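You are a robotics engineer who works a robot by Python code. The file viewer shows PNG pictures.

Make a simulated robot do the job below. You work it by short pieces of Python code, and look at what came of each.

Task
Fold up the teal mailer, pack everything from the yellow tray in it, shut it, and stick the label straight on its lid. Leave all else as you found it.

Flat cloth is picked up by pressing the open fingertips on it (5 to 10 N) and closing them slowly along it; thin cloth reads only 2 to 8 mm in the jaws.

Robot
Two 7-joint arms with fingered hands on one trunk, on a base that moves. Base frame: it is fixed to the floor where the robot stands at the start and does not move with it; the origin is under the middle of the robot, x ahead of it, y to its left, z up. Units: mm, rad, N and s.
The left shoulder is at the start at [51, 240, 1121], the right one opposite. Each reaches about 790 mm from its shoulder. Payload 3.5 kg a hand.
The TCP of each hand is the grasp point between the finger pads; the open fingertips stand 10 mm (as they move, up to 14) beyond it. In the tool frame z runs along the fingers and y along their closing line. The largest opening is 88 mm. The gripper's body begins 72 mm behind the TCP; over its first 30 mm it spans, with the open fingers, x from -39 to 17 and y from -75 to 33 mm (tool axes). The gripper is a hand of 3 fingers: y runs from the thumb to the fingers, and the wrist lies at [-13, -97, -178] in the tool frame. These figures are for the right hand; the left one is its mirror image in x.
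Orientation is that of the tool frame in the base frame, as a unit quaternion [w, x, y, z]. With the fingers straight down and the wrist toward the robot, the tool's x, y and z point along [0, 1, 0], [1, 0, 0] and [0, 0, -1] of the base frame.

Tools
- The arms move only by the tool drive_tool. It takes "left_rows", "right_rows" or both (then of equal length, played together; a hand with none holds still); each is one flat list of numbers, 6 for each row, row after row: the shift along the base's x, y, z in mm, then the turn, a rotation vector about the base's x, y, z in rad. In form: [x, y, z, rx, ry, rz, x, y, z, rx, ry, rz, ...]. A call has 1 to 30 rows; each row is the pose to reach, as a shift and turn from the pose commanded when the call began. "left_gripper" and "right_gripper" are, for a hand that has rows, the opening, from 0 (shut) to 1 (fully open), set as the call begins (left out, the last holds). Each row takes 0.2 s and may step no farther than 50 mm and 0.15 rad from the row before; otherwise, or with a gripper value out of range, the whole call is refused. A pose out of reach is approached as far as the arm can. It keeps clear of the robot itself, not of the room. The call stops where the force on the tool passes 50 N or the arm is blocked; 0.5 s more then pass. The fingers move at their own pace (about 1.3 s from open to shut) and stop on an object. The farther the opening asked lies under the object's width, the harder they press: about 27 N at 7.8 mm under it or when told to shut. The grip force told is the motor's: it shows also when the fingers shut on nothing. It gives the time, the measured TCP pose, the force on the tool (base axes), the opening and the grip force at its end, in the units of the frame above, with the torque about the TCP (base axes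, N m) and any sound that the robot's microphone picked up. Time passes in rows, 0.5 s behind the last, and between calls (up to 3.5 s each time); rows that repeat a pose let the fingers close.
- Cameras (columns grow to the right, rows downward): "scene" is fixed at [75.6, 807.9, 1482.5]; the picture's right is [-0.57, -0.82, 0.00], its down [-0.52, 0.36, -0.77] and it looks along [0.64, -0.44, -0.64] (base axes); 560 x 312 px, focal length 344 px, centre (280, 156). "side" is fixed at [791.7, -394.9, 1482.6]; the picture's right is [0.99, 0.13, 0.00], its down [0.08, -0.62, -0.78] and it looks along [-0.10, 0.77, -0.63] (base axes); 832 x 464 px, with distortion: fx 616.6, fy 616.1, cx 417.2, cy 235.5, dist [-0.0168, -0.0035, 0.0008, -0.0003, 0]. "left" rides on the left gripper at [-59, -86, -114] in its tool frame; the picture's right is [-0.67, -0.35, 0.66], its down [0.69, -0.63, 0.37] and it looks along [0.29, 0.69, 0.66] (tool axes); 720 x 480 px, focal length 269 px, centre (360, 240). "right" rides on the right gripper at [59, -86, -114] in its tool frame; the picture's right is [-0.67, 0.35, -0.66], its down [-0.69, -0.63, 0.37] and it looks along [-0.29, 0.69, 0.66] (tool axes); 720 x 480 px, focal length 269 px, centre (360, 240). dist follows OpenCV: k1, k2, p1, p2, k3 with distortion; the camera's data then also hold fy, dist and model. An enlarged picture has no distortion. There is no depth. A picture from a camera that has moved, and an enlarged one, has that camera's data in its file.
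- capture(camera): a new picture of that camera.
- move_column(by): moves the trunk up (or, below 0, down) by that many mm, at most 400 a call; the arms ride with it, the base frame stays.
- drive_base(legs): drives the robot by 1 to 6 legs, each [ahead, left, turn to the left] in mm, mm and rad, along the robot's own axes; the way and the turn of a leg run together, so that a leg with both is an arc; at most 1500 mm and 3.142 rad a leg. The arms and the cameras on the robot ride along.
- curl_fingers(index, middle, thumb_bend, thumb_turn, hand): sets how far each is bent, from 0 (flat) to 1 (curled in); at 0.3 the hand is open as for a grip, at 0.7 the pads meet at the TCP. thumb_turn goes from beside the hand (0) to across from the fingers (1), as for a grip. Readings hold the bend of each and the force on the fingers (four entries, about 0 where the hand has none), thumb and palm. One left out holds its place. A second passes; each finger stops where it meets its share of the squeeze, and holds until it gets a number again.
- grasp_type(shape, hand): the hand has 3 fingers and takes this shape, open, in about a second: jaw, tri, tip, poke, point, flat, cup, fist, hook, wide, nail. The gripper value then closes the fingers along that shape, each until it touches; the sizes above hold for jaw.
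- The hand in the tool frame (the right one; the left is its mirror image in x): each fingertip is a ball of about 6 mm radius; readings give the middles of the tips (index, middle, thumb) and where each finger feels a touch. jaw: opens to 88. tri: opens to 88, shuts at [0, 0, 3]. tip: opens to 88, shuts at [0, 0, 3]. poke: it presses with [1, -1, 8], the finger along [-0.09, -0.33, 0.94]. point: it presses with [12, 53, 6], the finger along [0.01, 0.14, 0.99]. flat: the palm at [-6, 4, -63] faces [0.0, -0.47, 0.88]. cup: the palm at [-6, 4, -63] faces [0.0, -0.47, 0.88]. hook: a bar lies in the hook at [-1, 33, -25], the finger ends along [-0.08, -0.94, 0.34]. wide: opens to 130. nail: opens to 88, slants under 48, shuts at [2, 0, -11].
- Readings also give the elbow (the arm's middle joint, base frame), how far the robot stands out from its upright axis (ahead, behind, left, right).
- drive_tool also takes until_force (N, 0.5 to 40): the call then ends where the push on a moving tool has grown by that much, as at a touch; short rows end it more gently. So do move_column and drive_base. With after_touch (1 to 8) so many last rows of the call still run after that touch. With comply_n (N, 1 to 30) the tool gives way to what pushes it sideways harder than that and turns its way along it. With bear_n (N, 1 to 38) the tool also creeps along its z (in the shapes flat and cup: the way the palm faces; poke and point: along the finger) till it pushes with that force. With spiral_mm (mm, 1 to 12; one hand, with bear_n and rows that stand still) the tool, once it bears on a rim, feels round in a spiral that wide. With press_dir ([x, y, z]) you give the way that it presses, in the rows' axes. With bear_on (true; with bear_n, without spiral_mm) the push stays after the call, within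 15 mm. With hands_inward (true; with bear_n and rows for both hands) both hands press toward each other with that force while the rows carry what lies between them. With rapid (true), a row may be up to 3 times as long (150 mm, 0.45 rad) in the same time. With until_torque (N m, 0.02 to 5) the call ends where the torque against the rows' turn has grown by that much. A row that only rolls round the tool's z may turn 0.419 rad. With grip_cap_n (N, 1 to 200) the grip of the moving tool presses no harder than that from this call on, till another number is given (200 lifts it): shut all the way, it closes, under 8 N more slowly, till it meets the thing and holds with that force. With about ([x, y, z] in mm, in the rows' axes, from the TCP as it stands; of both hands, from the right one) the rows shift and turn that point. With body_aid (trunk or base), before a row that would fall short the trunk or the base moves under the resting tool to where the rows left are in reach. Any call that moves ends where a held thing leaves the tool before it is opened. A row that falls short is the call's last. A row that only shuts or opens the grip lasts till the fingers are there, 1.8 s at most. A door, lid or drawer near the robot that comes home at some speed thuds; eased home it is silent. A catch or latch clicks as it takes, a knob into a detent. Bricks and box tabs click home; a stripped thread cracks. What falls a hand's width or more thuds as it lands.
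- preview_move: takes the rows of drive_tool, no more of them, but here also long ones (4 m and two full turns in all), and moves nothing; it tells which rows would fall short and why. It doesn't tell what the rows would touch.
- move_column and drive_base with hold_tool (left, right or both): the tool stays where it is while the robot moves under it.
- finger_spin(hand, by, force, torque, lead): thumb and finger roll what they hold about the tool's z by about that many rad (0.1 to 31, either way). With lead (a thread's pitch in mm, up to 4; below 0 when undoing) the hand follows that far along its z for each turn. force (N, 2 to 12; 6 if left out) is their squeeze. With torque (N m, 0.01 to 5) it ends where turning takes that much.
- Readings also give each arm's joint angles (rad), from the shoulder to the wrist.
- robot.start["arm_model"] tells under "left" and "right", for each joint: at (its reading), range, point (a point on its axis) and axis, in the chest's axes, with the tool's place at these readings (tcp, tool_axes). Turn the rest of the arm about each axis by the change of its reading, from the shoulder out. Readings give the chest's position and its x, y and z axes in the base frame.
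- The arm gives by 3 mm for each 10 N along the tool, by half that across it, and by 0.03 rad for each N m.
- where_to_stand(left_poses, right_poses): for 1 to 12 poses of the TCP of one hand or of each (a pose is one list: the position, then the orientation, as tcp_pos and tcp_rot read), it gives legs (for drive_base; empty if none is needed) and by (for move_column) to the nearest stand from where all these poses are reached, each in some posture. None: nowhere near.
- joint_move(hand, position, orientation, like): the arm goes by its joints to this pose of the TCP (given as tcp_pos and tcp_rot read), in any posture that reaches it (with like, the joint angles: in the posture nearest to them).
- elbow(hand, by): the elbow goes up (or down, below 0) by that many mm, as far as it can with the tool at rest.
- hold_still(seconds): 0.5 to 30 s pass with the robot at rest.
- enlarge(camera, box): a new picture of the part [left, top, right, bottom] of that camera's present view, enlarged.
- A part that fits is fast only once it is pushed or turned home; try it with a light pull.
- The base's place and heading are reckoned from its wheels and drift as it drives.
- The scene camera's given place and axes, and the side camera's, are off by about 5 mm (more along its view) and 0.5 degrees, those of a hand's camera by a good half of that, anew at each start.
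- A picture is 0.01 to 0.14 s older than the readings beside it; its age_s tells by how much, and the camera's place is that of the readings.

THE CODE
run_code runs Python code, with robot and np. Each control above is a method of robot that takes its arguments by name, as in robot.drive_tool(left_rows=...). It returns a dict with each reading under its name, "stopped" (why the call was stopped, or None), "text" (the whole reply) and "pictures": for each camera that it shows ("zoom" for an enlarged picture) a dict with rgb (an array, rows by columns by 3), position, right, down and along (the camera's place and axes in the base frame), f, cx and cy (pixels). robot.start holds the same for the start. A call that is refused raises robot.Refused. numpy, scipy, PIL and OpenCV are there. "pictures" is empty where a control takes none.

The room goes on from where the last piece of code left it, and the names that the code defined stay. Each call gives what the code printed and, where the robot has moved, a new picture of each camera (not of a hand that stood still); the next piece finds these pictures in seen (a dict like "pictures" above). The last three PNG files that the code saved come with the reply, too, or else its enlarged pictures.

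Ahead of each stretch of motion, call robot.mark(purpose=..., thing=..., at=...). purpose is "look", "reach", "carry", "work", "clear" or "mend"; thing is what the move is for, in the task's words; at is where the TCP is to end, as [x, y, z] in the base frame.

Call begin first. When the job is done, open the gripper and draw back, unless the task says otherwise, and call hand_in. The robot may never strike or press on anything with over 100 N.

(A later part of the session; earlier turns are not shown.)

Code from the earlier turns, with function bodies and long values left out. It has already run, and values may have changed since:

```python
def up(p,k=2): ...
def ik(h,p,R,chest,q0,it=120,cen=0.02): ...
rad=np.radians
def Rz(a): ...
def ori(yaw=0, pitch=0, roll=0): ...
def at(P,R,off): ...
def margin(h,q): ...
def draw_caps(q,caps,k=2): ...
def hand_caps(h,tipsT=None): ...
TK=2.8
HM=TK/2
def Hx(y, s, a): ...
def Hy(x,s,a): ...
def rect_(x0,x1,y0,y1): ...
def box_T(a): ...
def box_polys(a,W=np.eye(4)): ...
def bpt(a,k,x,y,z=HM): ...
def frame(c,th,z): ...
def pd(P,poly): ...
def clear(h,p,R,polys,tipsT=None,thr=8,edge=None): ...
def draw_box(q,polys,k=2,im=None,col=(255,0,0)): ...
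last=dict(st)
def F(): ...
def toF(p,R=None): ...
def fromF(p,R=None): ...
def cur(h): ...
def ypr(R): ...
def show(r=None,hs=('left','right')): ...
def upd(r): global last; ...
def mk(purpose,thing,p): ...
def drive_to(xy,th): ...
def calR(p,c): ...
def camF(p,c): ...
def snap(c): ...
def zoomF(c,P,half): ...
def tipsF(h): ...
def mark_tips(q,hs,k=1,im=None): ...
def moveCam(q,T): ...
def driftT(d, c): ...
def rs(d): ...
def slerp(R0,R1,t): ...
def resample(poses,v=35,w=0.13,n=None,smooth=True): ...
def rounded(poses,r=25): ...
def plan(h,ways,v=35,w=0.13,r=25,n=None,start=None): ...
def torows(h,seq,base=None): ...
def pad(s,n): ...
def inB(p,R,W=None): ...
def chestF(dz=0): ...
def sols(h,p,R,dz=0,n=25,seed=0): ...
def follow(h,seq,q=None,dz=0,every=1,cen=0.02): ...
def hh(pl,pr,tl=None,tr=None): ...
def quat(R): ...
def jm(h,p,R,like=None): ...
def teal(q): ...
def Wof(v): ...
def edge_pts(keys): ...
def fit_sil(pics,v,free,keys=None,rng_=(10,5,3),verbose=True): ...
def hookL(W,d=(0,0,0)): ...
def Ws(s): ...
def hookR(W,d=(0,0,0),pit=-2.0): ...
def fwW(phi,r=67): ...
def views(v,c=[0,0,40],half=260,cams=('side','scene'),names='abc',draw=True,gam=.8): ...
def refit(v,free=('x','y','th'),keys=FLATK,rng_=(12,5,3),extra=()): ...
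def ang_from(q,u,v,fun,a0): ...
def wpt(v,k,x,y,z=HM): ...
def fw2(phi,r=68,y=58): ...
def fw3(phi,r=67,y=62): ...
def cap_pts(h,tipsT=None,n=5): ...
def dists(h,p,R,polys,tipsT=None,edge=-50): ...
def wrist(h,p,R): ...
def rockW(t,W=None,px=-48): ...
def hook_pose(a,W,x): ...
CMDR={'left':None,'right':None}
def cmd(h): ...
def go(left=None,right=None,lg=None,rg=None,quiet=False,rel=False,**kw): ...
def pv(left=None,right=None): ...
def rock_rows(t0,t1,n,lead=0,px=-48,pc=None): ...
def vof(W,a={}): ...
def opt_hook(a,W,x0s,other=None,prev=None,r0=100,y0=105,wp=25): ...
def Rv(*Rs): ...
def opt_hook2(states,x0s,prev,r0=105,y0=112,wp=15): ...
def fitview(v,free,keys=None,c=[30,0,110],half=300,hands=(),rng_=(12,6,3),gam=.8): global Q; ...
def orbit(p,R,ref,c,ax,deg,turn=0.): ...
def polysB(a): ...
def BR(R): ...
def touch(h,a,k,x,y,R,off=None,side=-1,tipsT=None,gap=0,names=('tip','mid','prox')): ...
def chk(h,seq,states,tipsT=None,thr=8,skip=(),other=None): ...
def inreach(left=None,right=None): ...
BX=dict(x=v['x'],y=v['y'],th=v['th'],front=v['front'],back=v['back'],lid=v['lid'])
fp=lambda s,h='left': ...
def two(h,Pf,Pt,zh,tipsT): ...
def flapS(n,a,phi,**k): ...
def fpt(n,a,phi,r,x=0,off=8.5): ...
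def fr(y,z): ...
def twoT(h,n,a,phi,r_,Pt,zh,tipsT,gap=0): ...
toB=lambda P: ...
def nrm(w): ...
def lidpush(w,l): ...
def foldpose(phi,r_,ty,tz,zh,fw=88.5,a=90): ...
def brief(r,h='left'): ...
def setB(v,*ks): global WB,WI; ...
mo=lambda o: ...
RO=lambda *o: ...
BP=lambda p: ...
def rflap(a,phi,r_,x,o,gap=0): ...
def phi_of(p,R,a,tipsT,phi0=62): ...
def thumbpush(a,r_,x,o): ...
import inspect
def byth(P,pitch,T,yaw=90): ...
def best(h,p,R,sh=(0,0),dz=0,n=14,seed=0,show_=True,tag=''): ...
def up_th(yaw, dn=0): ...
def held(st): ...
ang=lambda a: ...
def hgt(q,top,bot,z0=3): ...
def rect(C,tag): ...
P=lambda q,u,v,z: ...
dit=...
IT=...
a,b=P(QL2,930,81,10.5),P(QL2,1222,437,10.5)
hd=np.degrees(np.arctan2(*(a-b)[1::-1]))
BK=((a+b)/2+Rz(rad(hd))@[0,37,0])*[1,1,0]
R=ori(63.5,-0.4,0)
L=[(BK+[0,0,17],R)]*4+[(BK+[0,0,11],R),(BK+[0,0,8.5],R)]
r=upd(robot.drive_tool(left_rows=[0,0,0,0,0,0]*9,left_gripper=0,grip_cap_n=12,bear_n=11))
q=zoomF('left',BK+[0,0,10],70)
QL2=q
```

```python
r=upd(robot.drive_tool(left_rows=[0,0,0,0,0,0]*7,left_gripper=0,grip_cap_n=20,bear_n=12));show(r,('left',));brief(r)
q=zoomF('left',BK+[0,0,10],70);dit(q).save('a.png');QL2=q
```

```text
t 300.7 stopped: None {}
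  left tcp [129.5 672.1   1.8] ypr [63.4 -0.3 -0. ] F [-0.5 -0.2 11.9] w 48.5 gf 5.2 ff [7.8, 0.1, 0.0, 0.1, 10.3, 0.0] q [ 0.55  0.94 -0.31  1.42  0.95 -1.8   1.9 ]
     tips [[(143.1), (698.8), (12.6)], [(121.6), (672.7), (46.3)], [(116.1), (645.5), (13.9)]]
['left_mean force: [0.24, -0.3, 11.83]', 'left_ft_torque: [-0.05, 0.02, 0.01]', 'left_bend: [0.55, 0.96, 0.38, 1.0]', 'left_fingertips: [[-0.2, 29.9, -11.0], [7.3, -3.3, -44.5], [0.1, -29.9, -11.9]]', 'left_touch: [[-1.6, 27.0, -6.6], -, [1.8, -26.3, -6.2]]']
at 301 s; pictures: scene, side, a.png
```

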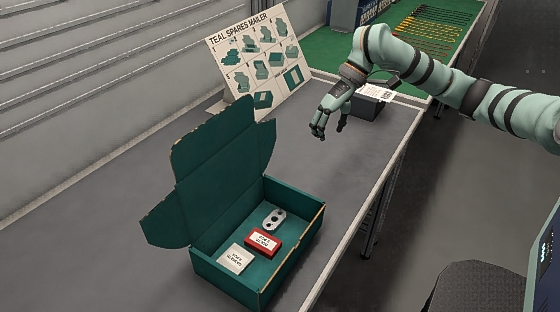

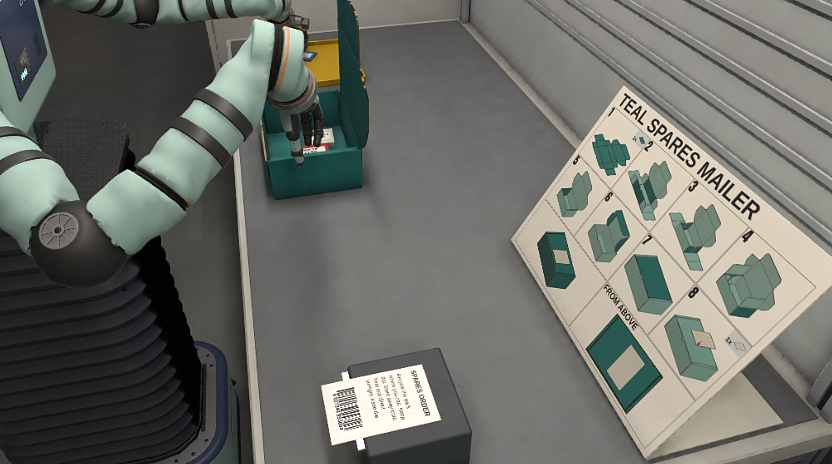

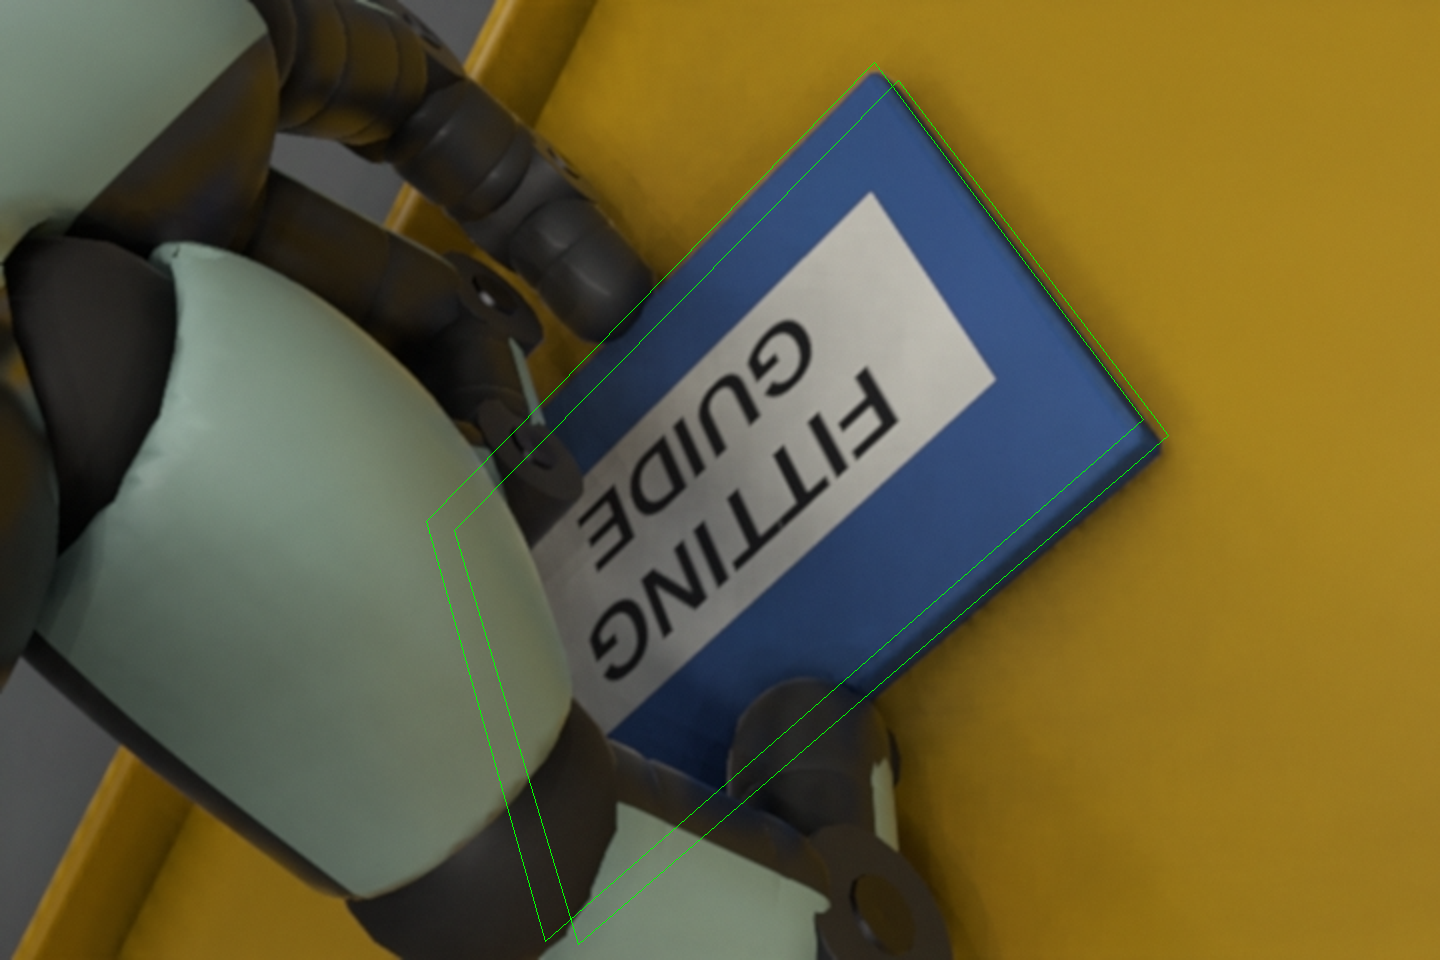

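```python
mk('carry','fitting guide into the teal mailer',BP([5,62,14]))
r=upd(robot.drive_tool(left_rows=sum([[0,0,z,0,0,0] for z in(2,4,7,12,19)],[]),grip_cap_n=6));show(r,('left',));brief(r)
q=zoomF('left',BK+[0,0,20],70);dit(q).save('a.png');QL2=q
up(zoomF('side',BK+[0,0,10],100),2).save('b.png')
```

```text
t 302.2 stopped: None {}
  left tcp [127.5 671.4  14.3] ypr [63.5 -0.3  0.1] F [-0.1 -0.3 -0.3] w 44.0 gf 6.3 ff [5.5, 0.0, 0.0, 0.0, 5.7, 0.0] q [ 0.55  0.96 -0.29  1.46  0.99 -1.87  1.92]
     tips [[(140.2), (697.7), (24.1)], [(120.2), (673.2), (62.4)], [(115.5), (644.4), (24.8)]]
['left_ft_torque: [0.0, 0.02, 0.03]', 'left_bend: [0.56, 0.99, 0.38, 1.0]', 'left_fingertips: [[0.4, 29.1, -10.0], [7.4, -2.0, -48.1], [-1.3, -29.6, -10.4]]', 'left_touch: [[4.2, 26.1, -4.7], -, [1.6, -26.4, -4.0]]']
at 302 s; pictures: scene, left, side, a.png, b.png
```

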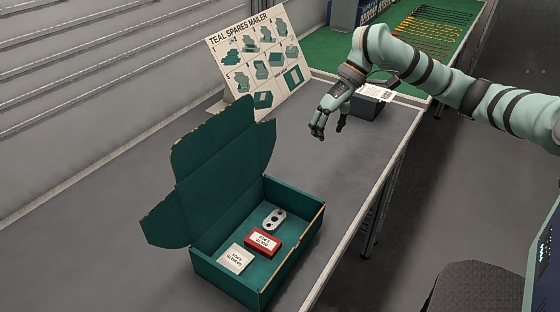

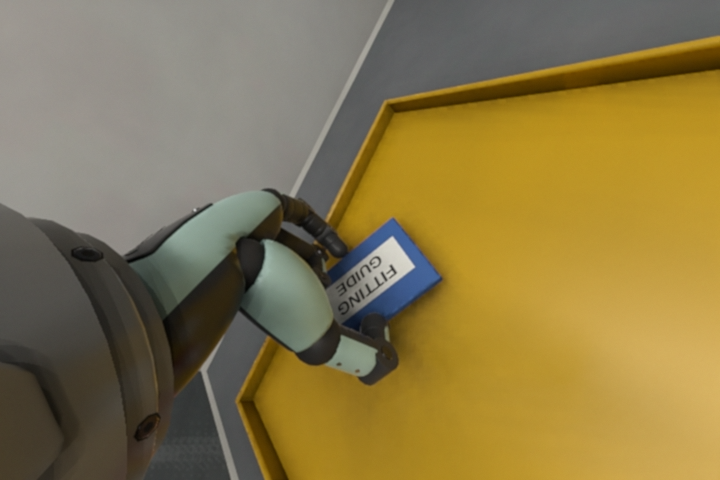

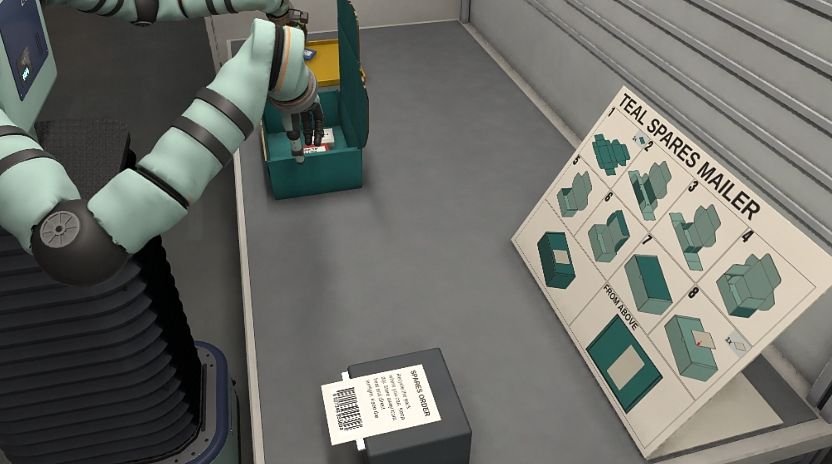

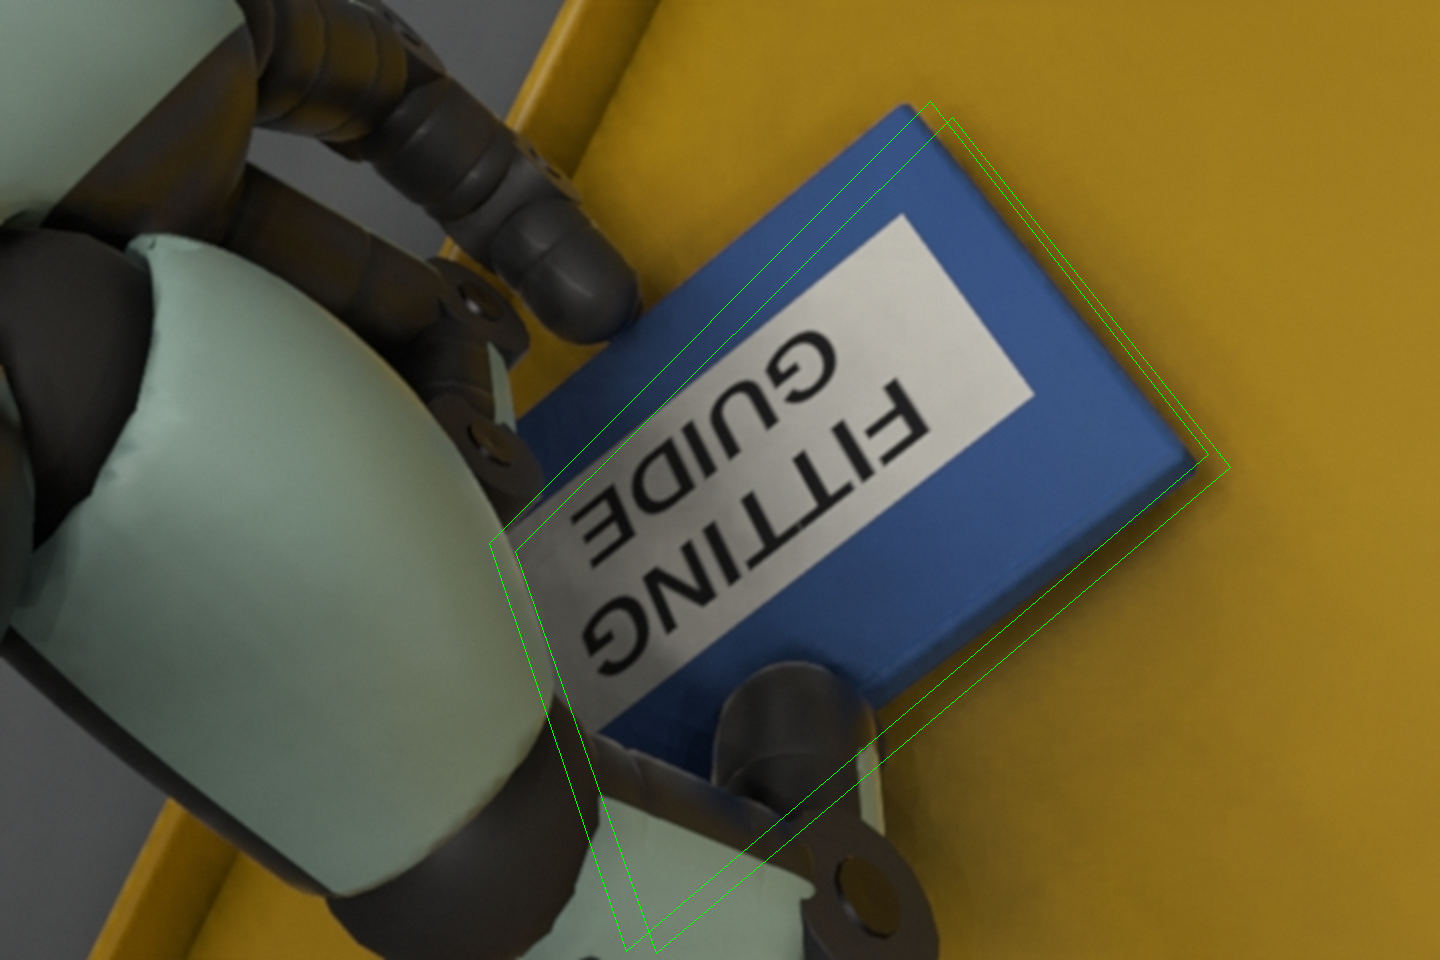

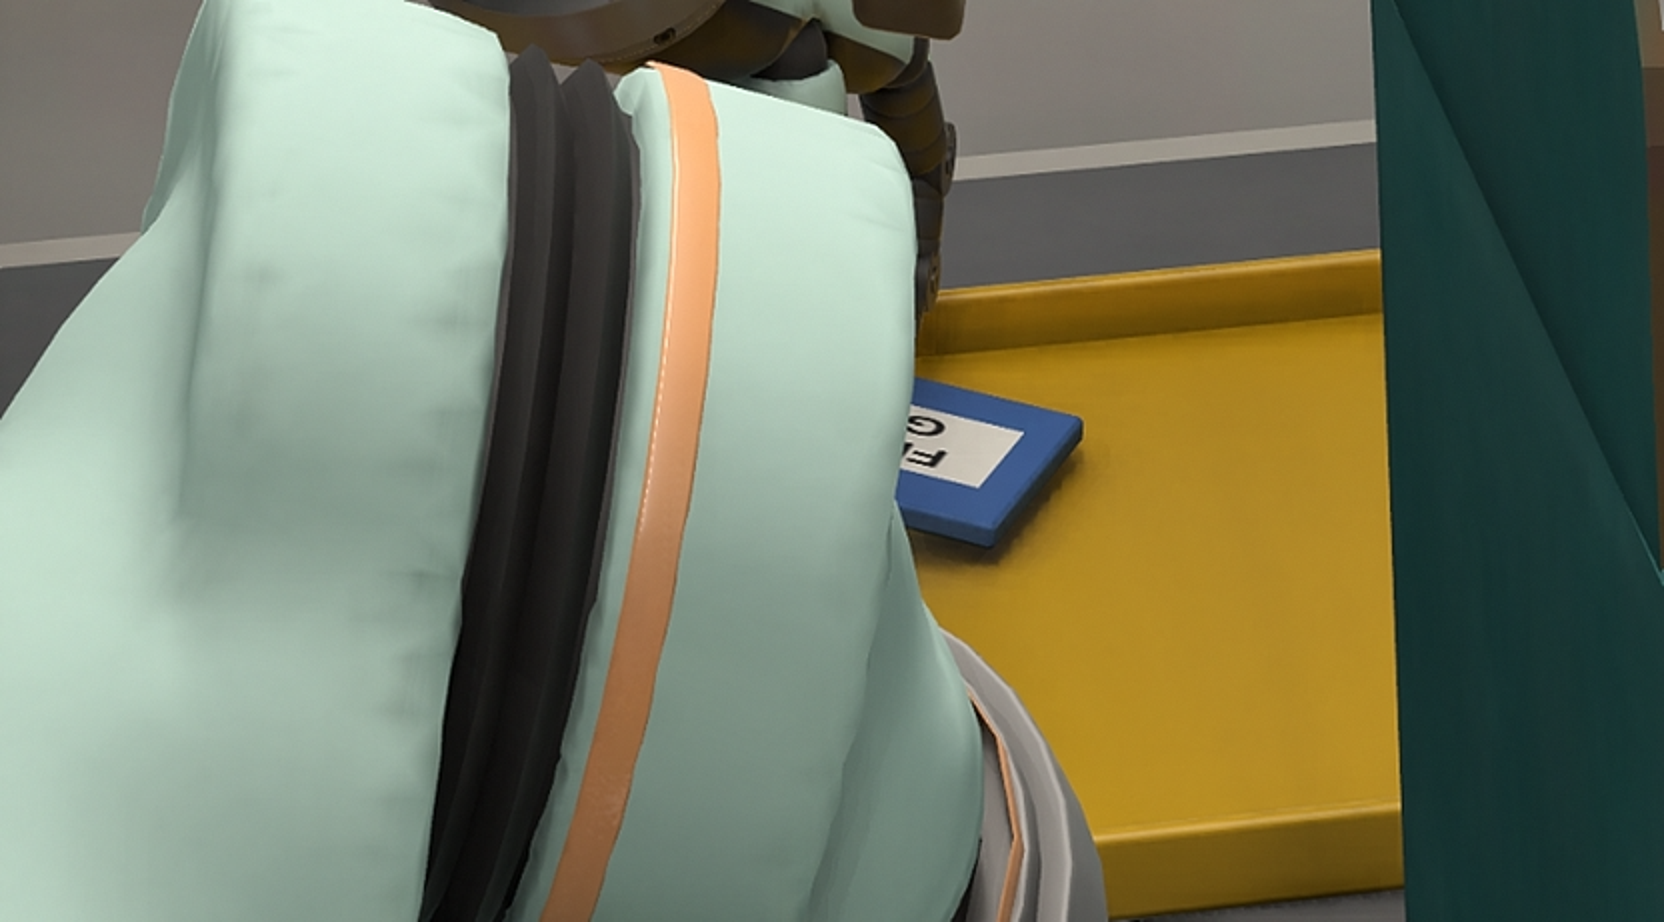

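```python
p0,R0=cur('left');pl_=inB([13,60,9.5],ori(0));hv=(pl_[0]+[0,0,17],pl_[1])
L=[(p0+[0,0,8],R0)]+plan('left',[(p0+[-3,-25,45],ori(60)),([112,470,70],ori(32)),([106,370,125],ori(15)),(pl_[0]+[-4,0,116],pl_[1]),hv],v=36,w=.12,r=35,start=(p0+[0,0,8],R0))
TN=np.array([[0,30,-10],[7,-2,-48],[0,-30,-10]])
chk('left',L[6:],[{}]*30,TN,thr=20)
if inreach(L):
    r=go(left=L);brief(r)
    q=zoomF('left',BP([13,60,20]),100);up(q,2).point(lambda a:int(255*(a/255)**.75)).save('a.png');print(toB(cur('left')[0]))
    up(zoomF('scene',BP([0,0,40]),170),3).save('b.png')
```

```text
0 [113. 483.  71.] [34. -0.  0.] {} 
1 [111. 450.  81.] [28.6 -0.   0. ] {} 
2 [109. 420.  97.] [23.5 -0.   0. ] {} 
3 [107. 390. 113.] [18.4 -0.   0. ] {} 
4 [106. 357. 123.] [13.7 -0.   0. ] {} 
5 [105. 323. 125.] [ 9.7 -0.   0. ] {} 
6 [105. 289. 125.] [ 5.9 -0.   0. ] {'lid:prox0': 16.2, 'dustL:prox0': 16.2, 'lid:mid0': 16.8, 'dustL:mid0': 16.8} 
7 [104. 255. 122.] [ 2.1 -0.   0. ] {'lid:prox0': 16.6, 'lid:mid0': 17.2} 
8 [105. 238.  95.] [ 0.1 -0.   0. ] {'lid:prox0': 14.8, 'lid:mid0': 15.4} 
9 [106. 237.  61.] [ 0.1 -0.   0. ] {'lid:prox0': 12.1, 'lid:mid0': 12.7, 'back:mid0': 17.1, 'back:tip0': 19.3, 'lid:tip0': 19.3} 
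10 [108. 237.  26.] [ 0.1 -0.   0. ] {'back:prox0': 9.2, 'back:mid0': 9.8, 'lid:prox0': 14.3, 'lid:mid0': 14.9, 'back:tip0': 16.1} 
preview 17 ['every row is in reach']
rows 17 ['stopped in row 17 (left hand): the held thing left the tool; the commanded pose is now the measured one']
t 306.4 stopped: stopped in row 17 (left hand): the held thing left the tool; the commanded pose is now the measured one {}
  left tcp [107.9 237.   26.9] ypr [ 0.3 -0.1 -0.3] F [-0.8 -0.5 -0.5] w 27.9 gf 0.0 ff [0.0, 0.0, 0.0, 0.1, 0.0, 0.1] q [ 0.84  0.48 -0.79  1.81  0.94 -1.92  1.68]
     tips [[(126.1), (235.9), (37.2)], [(105.3), (244.3), (67.1)], [(87.6), (235.7), (37.9)]]
  right tcp [ 73.  -63.  163.7] ypr [64.8  0.2  0. ] F [-0.3  0.4  0. ] w 37.8 gf 0.0 ff [0.1, 0.0, 0.0, 0.0, 0.0, 0.0] q [ 0.78  1.   -0.28  1.82  2.08 -1.76  0.11]
     tips [[(79.2), (-37.7), (160.9)], [(92.1), (-44.5), (160.5)], [(61.7), (-86.8), (161.6)]]
['left_ft_torque: [-0.01, -0.01, 0.02]', 'left_bend: [0.7, 0.93, 0.45, 1.0]', 'left_fingertips: [[-1.2, 18.2, -10.3], [7.1, -2.6, -40.3], [-1.3, -20.3, -11.0]]', 'stopped in row 17 (left hand): the held thing left the tool; the commanded pose is now the measured one']
[13.3 60.  26.9]
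at 307 s; pictures: scene, left, side, a.png, b.png
```

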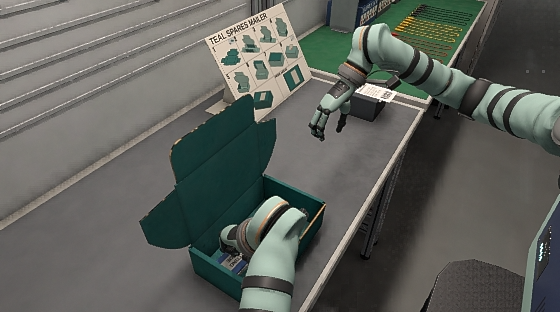

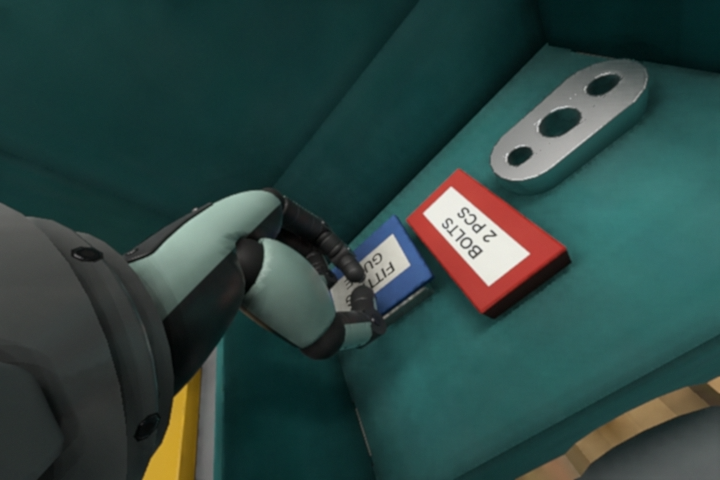

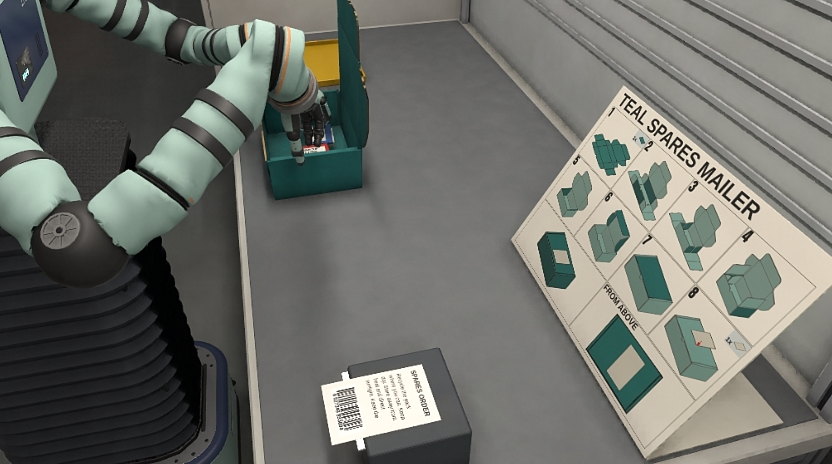

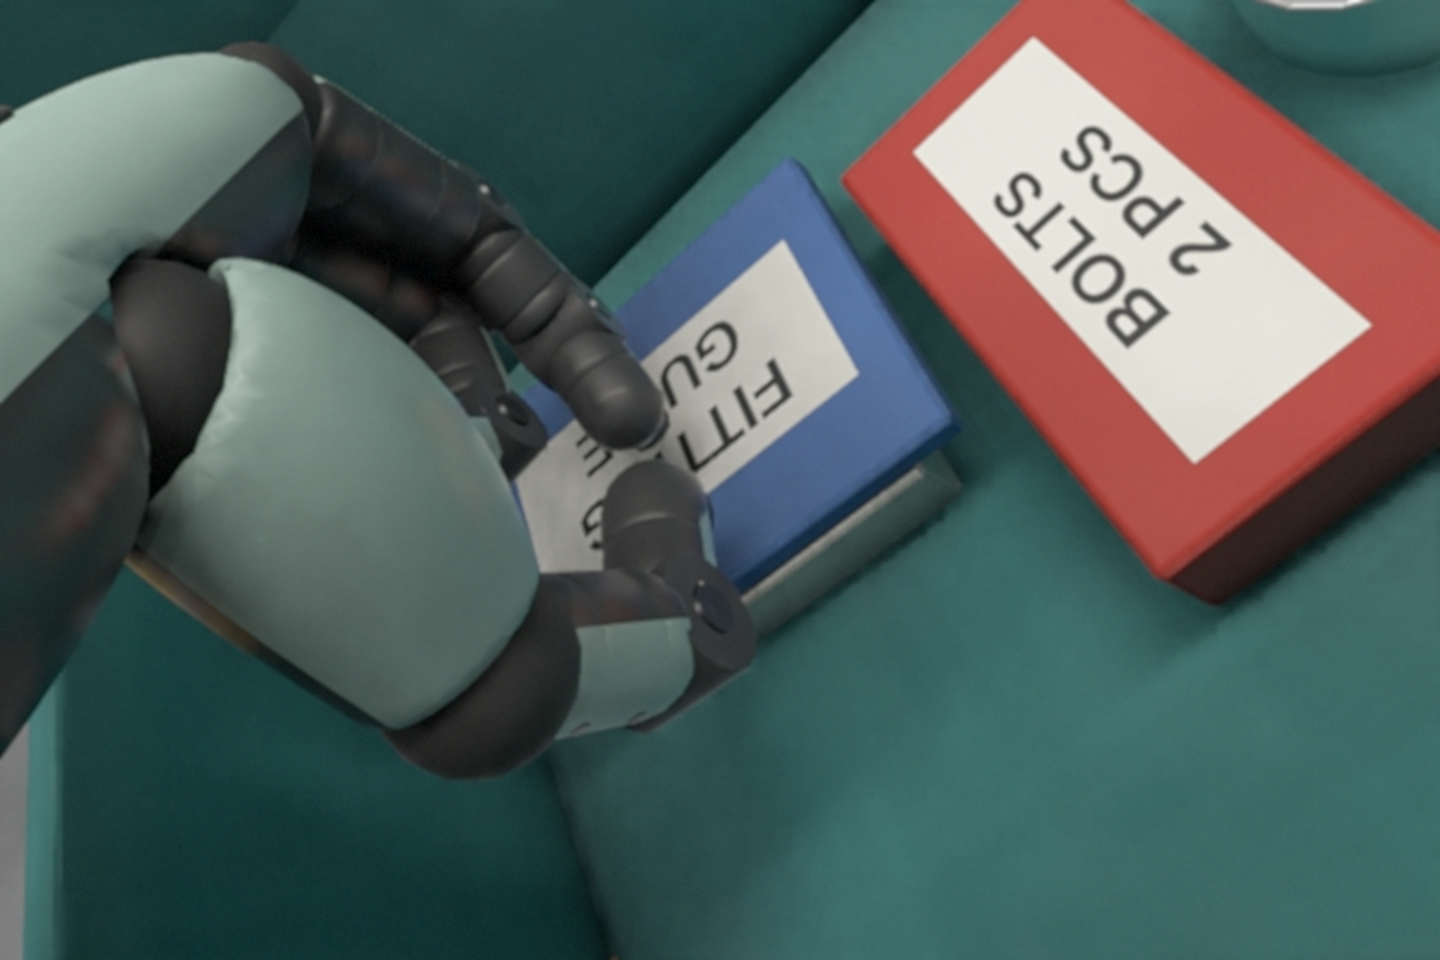

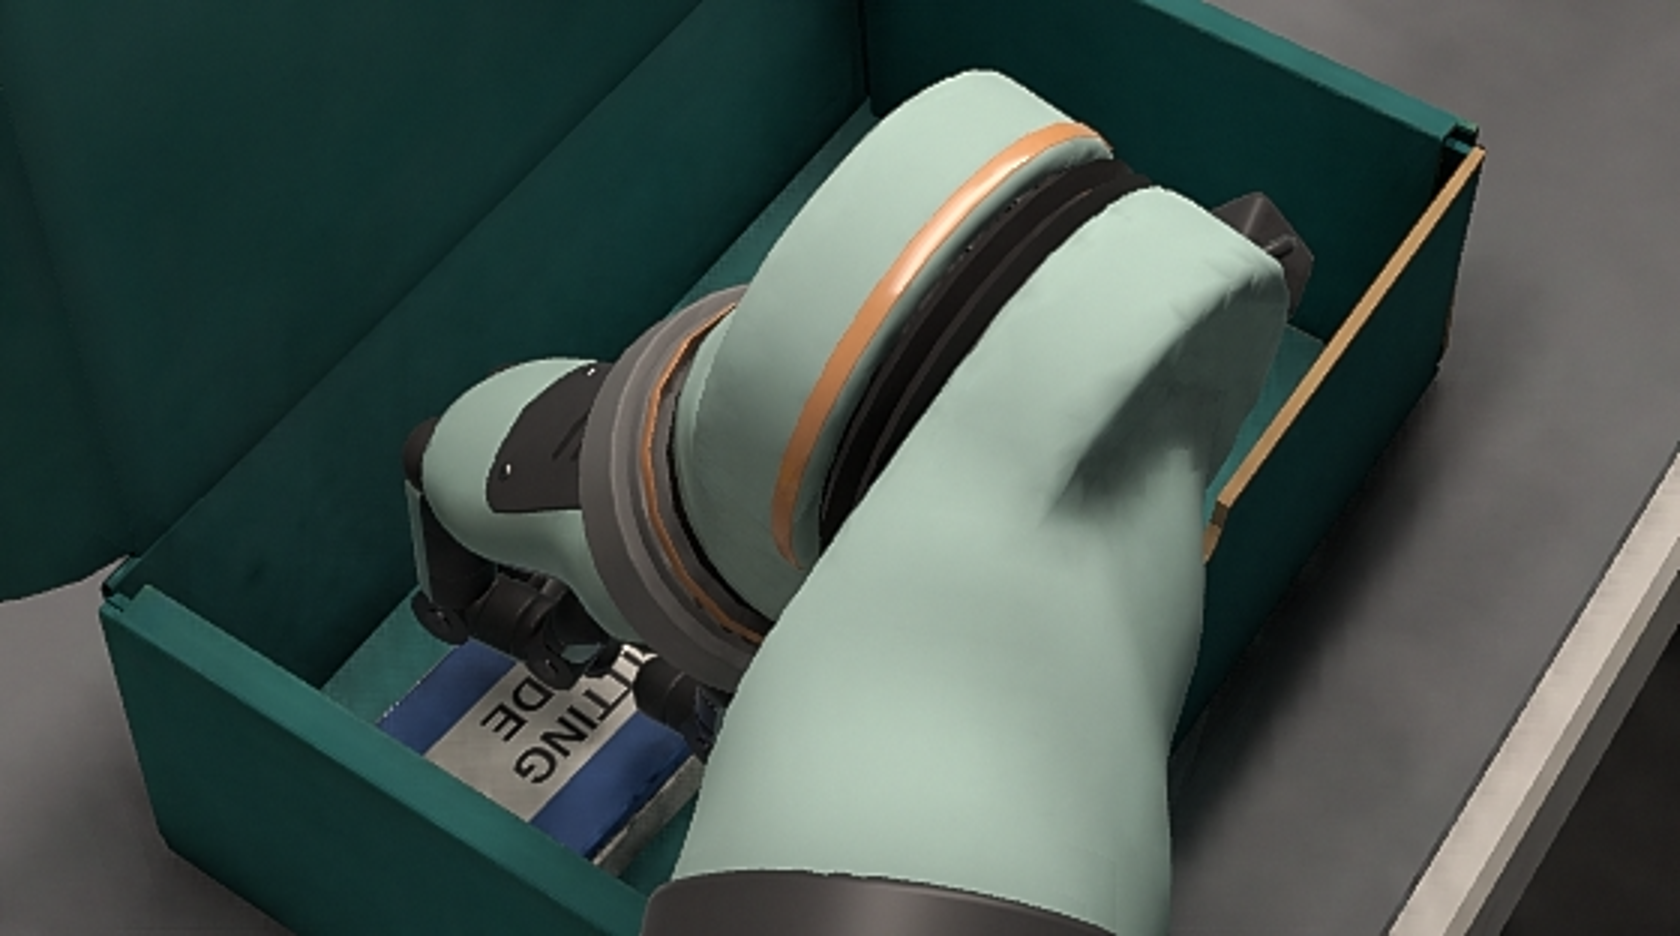

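```python
a,b=toB(P(q,790,157,17)),toB(P(q,950,420,17));print(a,b)
e=(a-b)/np.linalg.norm(a-b);n_=np.array([-e[1],e[0],0]);print(a+74*n_,b+74*n_)
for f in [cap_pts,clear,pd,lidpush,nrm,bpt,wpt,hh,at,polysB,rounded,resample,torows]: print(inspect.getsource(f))
print(BX,HM,TK)
up(zoomF('side',[140,620,10],190),2).save('b.png')
```

```text
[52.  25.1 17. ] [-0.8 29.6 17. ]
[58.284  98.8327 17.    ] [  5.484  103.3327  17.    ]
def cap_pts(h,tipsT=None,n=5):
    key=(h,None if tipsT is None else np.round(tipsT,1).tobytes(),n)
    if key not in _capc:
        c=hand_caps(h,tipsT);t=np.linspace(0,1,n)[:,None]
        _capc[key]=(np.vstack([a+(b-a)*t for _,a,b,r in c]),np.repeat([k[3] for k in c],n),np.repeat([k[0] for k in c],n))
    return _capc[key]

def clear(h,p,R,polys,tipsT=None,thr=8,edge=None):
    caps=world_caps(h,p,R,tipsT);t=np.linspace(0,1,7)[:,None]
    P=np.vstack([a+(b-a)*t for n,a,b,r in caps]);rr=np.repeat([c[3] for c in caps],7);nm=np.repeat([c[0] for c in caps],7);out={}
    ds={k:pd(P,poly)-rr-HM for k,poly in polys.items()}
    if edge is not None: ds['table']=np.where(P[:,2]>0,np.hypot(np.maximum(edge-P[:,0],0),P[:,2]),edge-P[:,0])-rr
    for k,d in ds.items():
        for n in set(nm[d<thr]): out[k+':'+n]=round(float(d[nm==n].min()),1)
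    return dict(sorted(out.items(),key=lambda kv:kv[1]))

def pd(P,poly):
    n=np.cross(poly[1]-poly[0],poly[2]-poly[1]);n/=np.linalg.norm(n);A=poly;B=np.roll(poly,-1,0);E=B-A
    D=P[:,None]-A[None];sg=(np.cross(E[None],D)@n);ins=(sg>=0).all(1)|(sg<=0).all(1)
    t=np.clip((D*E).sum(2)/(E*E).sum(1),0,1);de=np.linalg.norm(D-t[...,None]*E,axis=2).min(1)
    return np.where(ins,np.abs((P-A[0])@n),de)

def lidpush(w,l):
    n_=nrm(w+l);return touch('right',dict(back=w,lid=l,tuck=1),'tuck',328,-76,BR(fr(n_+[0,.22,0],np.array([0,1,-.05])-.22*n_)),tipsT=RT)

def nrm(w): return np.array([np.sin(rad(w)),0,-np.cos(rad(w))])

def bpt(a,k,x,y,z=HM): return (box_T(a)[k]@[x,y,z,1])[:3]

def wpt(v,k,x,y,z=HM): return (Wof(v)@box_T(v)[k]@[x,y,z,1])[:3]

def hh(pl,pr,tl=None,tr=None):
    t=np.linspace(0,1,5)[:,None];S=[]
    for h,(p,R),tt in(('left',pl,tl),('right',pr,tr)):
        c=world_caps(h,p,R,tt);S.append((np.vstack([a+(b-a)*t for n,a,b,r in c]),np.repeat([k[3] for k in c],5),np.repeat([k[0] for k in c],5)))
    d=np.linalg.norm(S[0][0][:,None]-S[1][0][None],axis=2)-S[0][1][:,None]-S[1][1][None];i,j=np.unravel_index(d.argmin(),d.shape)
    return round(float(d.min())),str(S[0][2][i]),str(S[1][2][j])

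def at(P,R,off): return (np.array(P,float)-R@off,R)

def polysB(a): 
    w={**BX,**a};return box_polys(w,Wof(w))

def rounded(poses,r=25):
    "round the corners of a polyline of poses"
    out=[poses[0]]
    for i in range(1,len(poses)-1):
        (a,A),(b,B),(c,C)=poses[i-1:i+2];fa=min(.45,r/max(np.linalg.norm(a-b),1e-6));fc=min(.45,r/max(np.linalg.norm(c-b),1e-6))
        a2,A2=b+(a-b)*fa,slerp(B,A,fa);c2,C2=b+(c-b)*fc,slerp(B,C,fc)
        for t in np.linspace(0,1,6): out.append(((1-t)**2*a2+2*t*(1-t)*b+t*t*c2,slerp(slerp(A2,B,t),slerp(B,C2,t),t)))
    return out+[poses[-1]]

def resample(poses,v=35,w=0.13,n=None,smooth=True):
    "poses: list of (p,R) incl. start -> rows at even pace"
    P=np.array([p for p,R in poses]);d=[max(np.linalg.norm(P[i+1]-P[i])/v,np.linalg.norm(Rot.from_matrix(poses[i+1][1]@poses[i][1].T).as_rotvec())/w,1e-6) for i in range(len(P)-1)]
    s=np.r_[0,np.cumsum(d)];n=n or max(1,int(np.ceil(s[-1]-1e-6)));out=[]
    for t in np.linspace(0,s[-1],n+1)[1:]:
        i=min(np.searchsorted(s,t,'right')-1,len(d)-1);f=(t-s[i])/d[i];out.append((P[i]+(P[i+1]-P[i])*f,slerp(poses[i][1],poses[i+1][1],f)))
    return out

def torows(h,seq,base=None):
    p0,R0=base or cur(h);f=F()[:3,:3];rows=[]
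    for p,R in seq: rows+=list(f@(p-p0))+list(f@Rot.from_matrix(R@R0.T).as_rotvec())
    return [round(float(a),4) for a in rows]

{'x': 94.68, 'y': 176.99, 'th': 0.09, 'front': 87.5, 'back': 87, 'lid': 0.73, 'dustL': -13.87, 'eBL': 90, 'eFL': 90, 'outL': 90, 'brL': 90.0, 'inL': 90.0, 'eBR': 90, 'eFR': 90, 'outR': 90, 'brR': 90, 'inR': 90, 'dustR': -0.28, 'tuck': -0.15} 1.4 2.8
at 307 s; pictures: b.png
```

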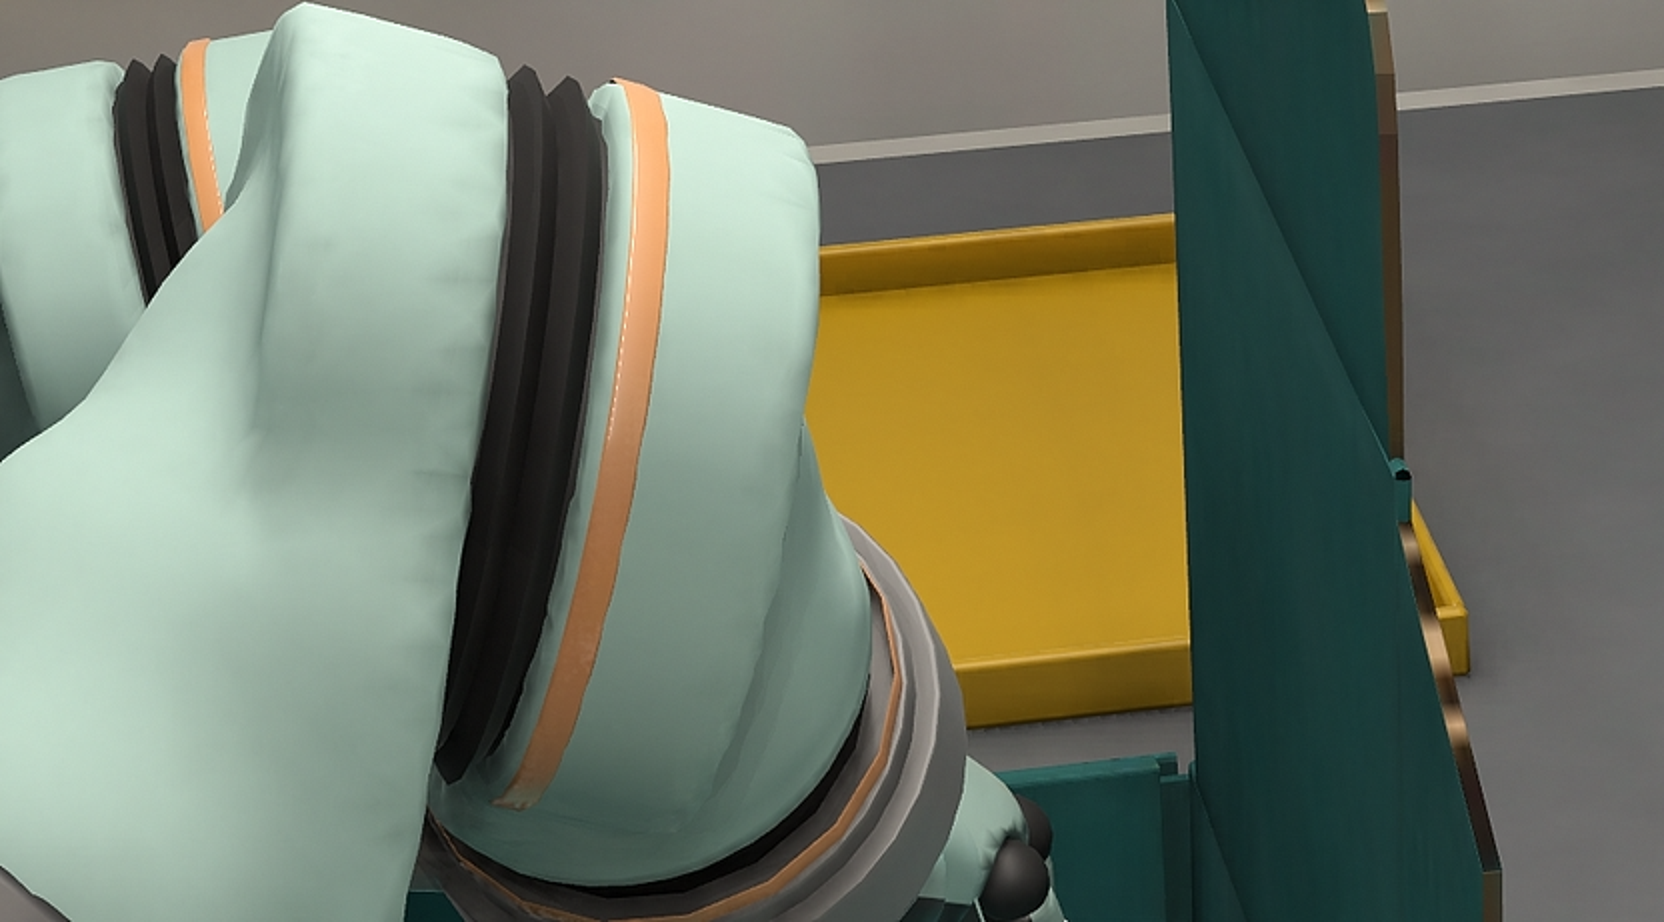

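```python
mir=lambda T:np.array(T)*[-1,1,1]
SHR=np.array([[5,6,3],[-9,6,3],[0,-7,3.]]);SHL=mir(SHR)
R42=np.array([[5,27,2.9],[-9,27,3.2],[0,-28,2.]]);L42=mir(R42)
def mincl(h,pr,states,T,skip=()):
    m=(99,'')
    for a in states:
        c=clear(h,*pr,polysB(a),T,30,edge=-50)
        for k,d in c.items():
            if not k.startswith(skip) and d<m[0]: m=(d,k)
    return m
def qof(h,pr,q0=None,it=60):
    q,e1,e2,P_=ik(h,*pr,chestF(),np.array(last[h+'_joint angles']) if q0 is None else q0,it);return q,(margin(h,q).min() if e1<2 and e2<.02 else -1),P_[3]
res=[]
for yaw in(-30,-45,-60):
    for pit in(45,60,75):
        for rol in(0,-25,25):
            R=BR(ori(yaw,pit,rol));pr=touch('left',{},'lid',280,94,R,off=np.array([0,0,3.]),side=1,tipsT=SHL,names=('tip','ttip'))
            m=mincl('left',pr,[{'tuck':t} for t in(0,60,90,112)],SHL,skip=('lid:tip','lid:ttip','dustL:tip','dustL:ttip'));q,mg,E=qof('left',pr)
            res.append((m[0],yaw,pit,rol,m[1],round(mg,2),q.round(2),E.round()))
for a in sorted(res,key=lambda a:-a[0])[:12]: print(a)
```

```text
(-7.1, -60, 75, -25, 'tuck:tip0', np.float64(0.84), array([ 0.63,  0.84, -0.62,  1.67,  0.31,  0.4 ,  0.97]), array([-185.,  602.,  158.]))
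(-7.3, -45, 75, -25, 'tuck:tip0', np.float64(0.69), array([ 0.44,  0.55, -0.34,  1.83, -0.15,  0.03,  1.27]), array([-224.,  547.,   86.]))
(-7.6, -30, 75, -25, 'tuck:mid0', np.float64(0.59), array([ 0.37,  0.35, -0.31,  1.92, -0.6 , -0.26,  1.58]), array([-244.,  498.,   55.]))
(-7.7, -30, 45, -25, 'tuck:prox0', np.float64(0.5), array([ 0.65,  0.82, -0.47,  2.02,  0.64, -0.7 ,  1.18]), array([-179.,  599.,  161.]))
(-7.8, -60, 75, 25, 'tuck:mid1', np.float64(1.03), array([ 0.72,  0.79, -0.58,  1.48, -0.35,  0.83,  0.57]), array([-163.,  587.,  165.]))
(-8.0, -45, 45, -25, 'tuck:prox0', np.float64(0.65), array([ 0.84,  1.07, -0.74,  1.87,  1.25, -0.25,  0.59]), array([-164.,  634.,  237.]))
(-8.2, -30, 60, -25, 'tuck:mid0', np.float64(0.51), array([ 0.5 ,  0.65, -0.42,  2.01,  0.07, -0.52,  1.38]), array([-208.,  568.,  109.]))
(-8.2, -45, 45, 0, 'tuck:prox0', np.float64(0.58), array([ 0.88,  1.07, -0.77,  1.93,  0.81, -0.33,  0.66]), array([-159.,  633.,  243.]))
(-8.2, -45, 45, 25, 'tuck:mid1', np.float64(0.52), array([ 0.92,  1.08, -0.84,  1.99,  0.42, -0.42,  0.68]), array([-153.,  631.,  251.]))
(-8.3, -30, 45, 0, 'tuck:prox0', np.float64(0.45), array([ 0.77,  0.91, -0.63,  2.06,  0.46, -0.79,  1.1 ]), array([-161.,  609.,  194.]))
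(-8.3, -45, 60, -25, 'tuck:mid0', np.float64(0.63), array([ 0.61,  0.87, -0.54,  1.88,  0.47, -0.13,  1.05]), array([-191.,  611.,  162.]))
(-8.3, -45, 60, 25, 'tuck:mid1', np.float64(0.63), array([ 0.71,  0.96, -0.67,  1.89, -0.18, -0.04,  0.89]), array([-177.,  623.,  194.]))
at 307 s; pictures: none, as the robot has not moved
```

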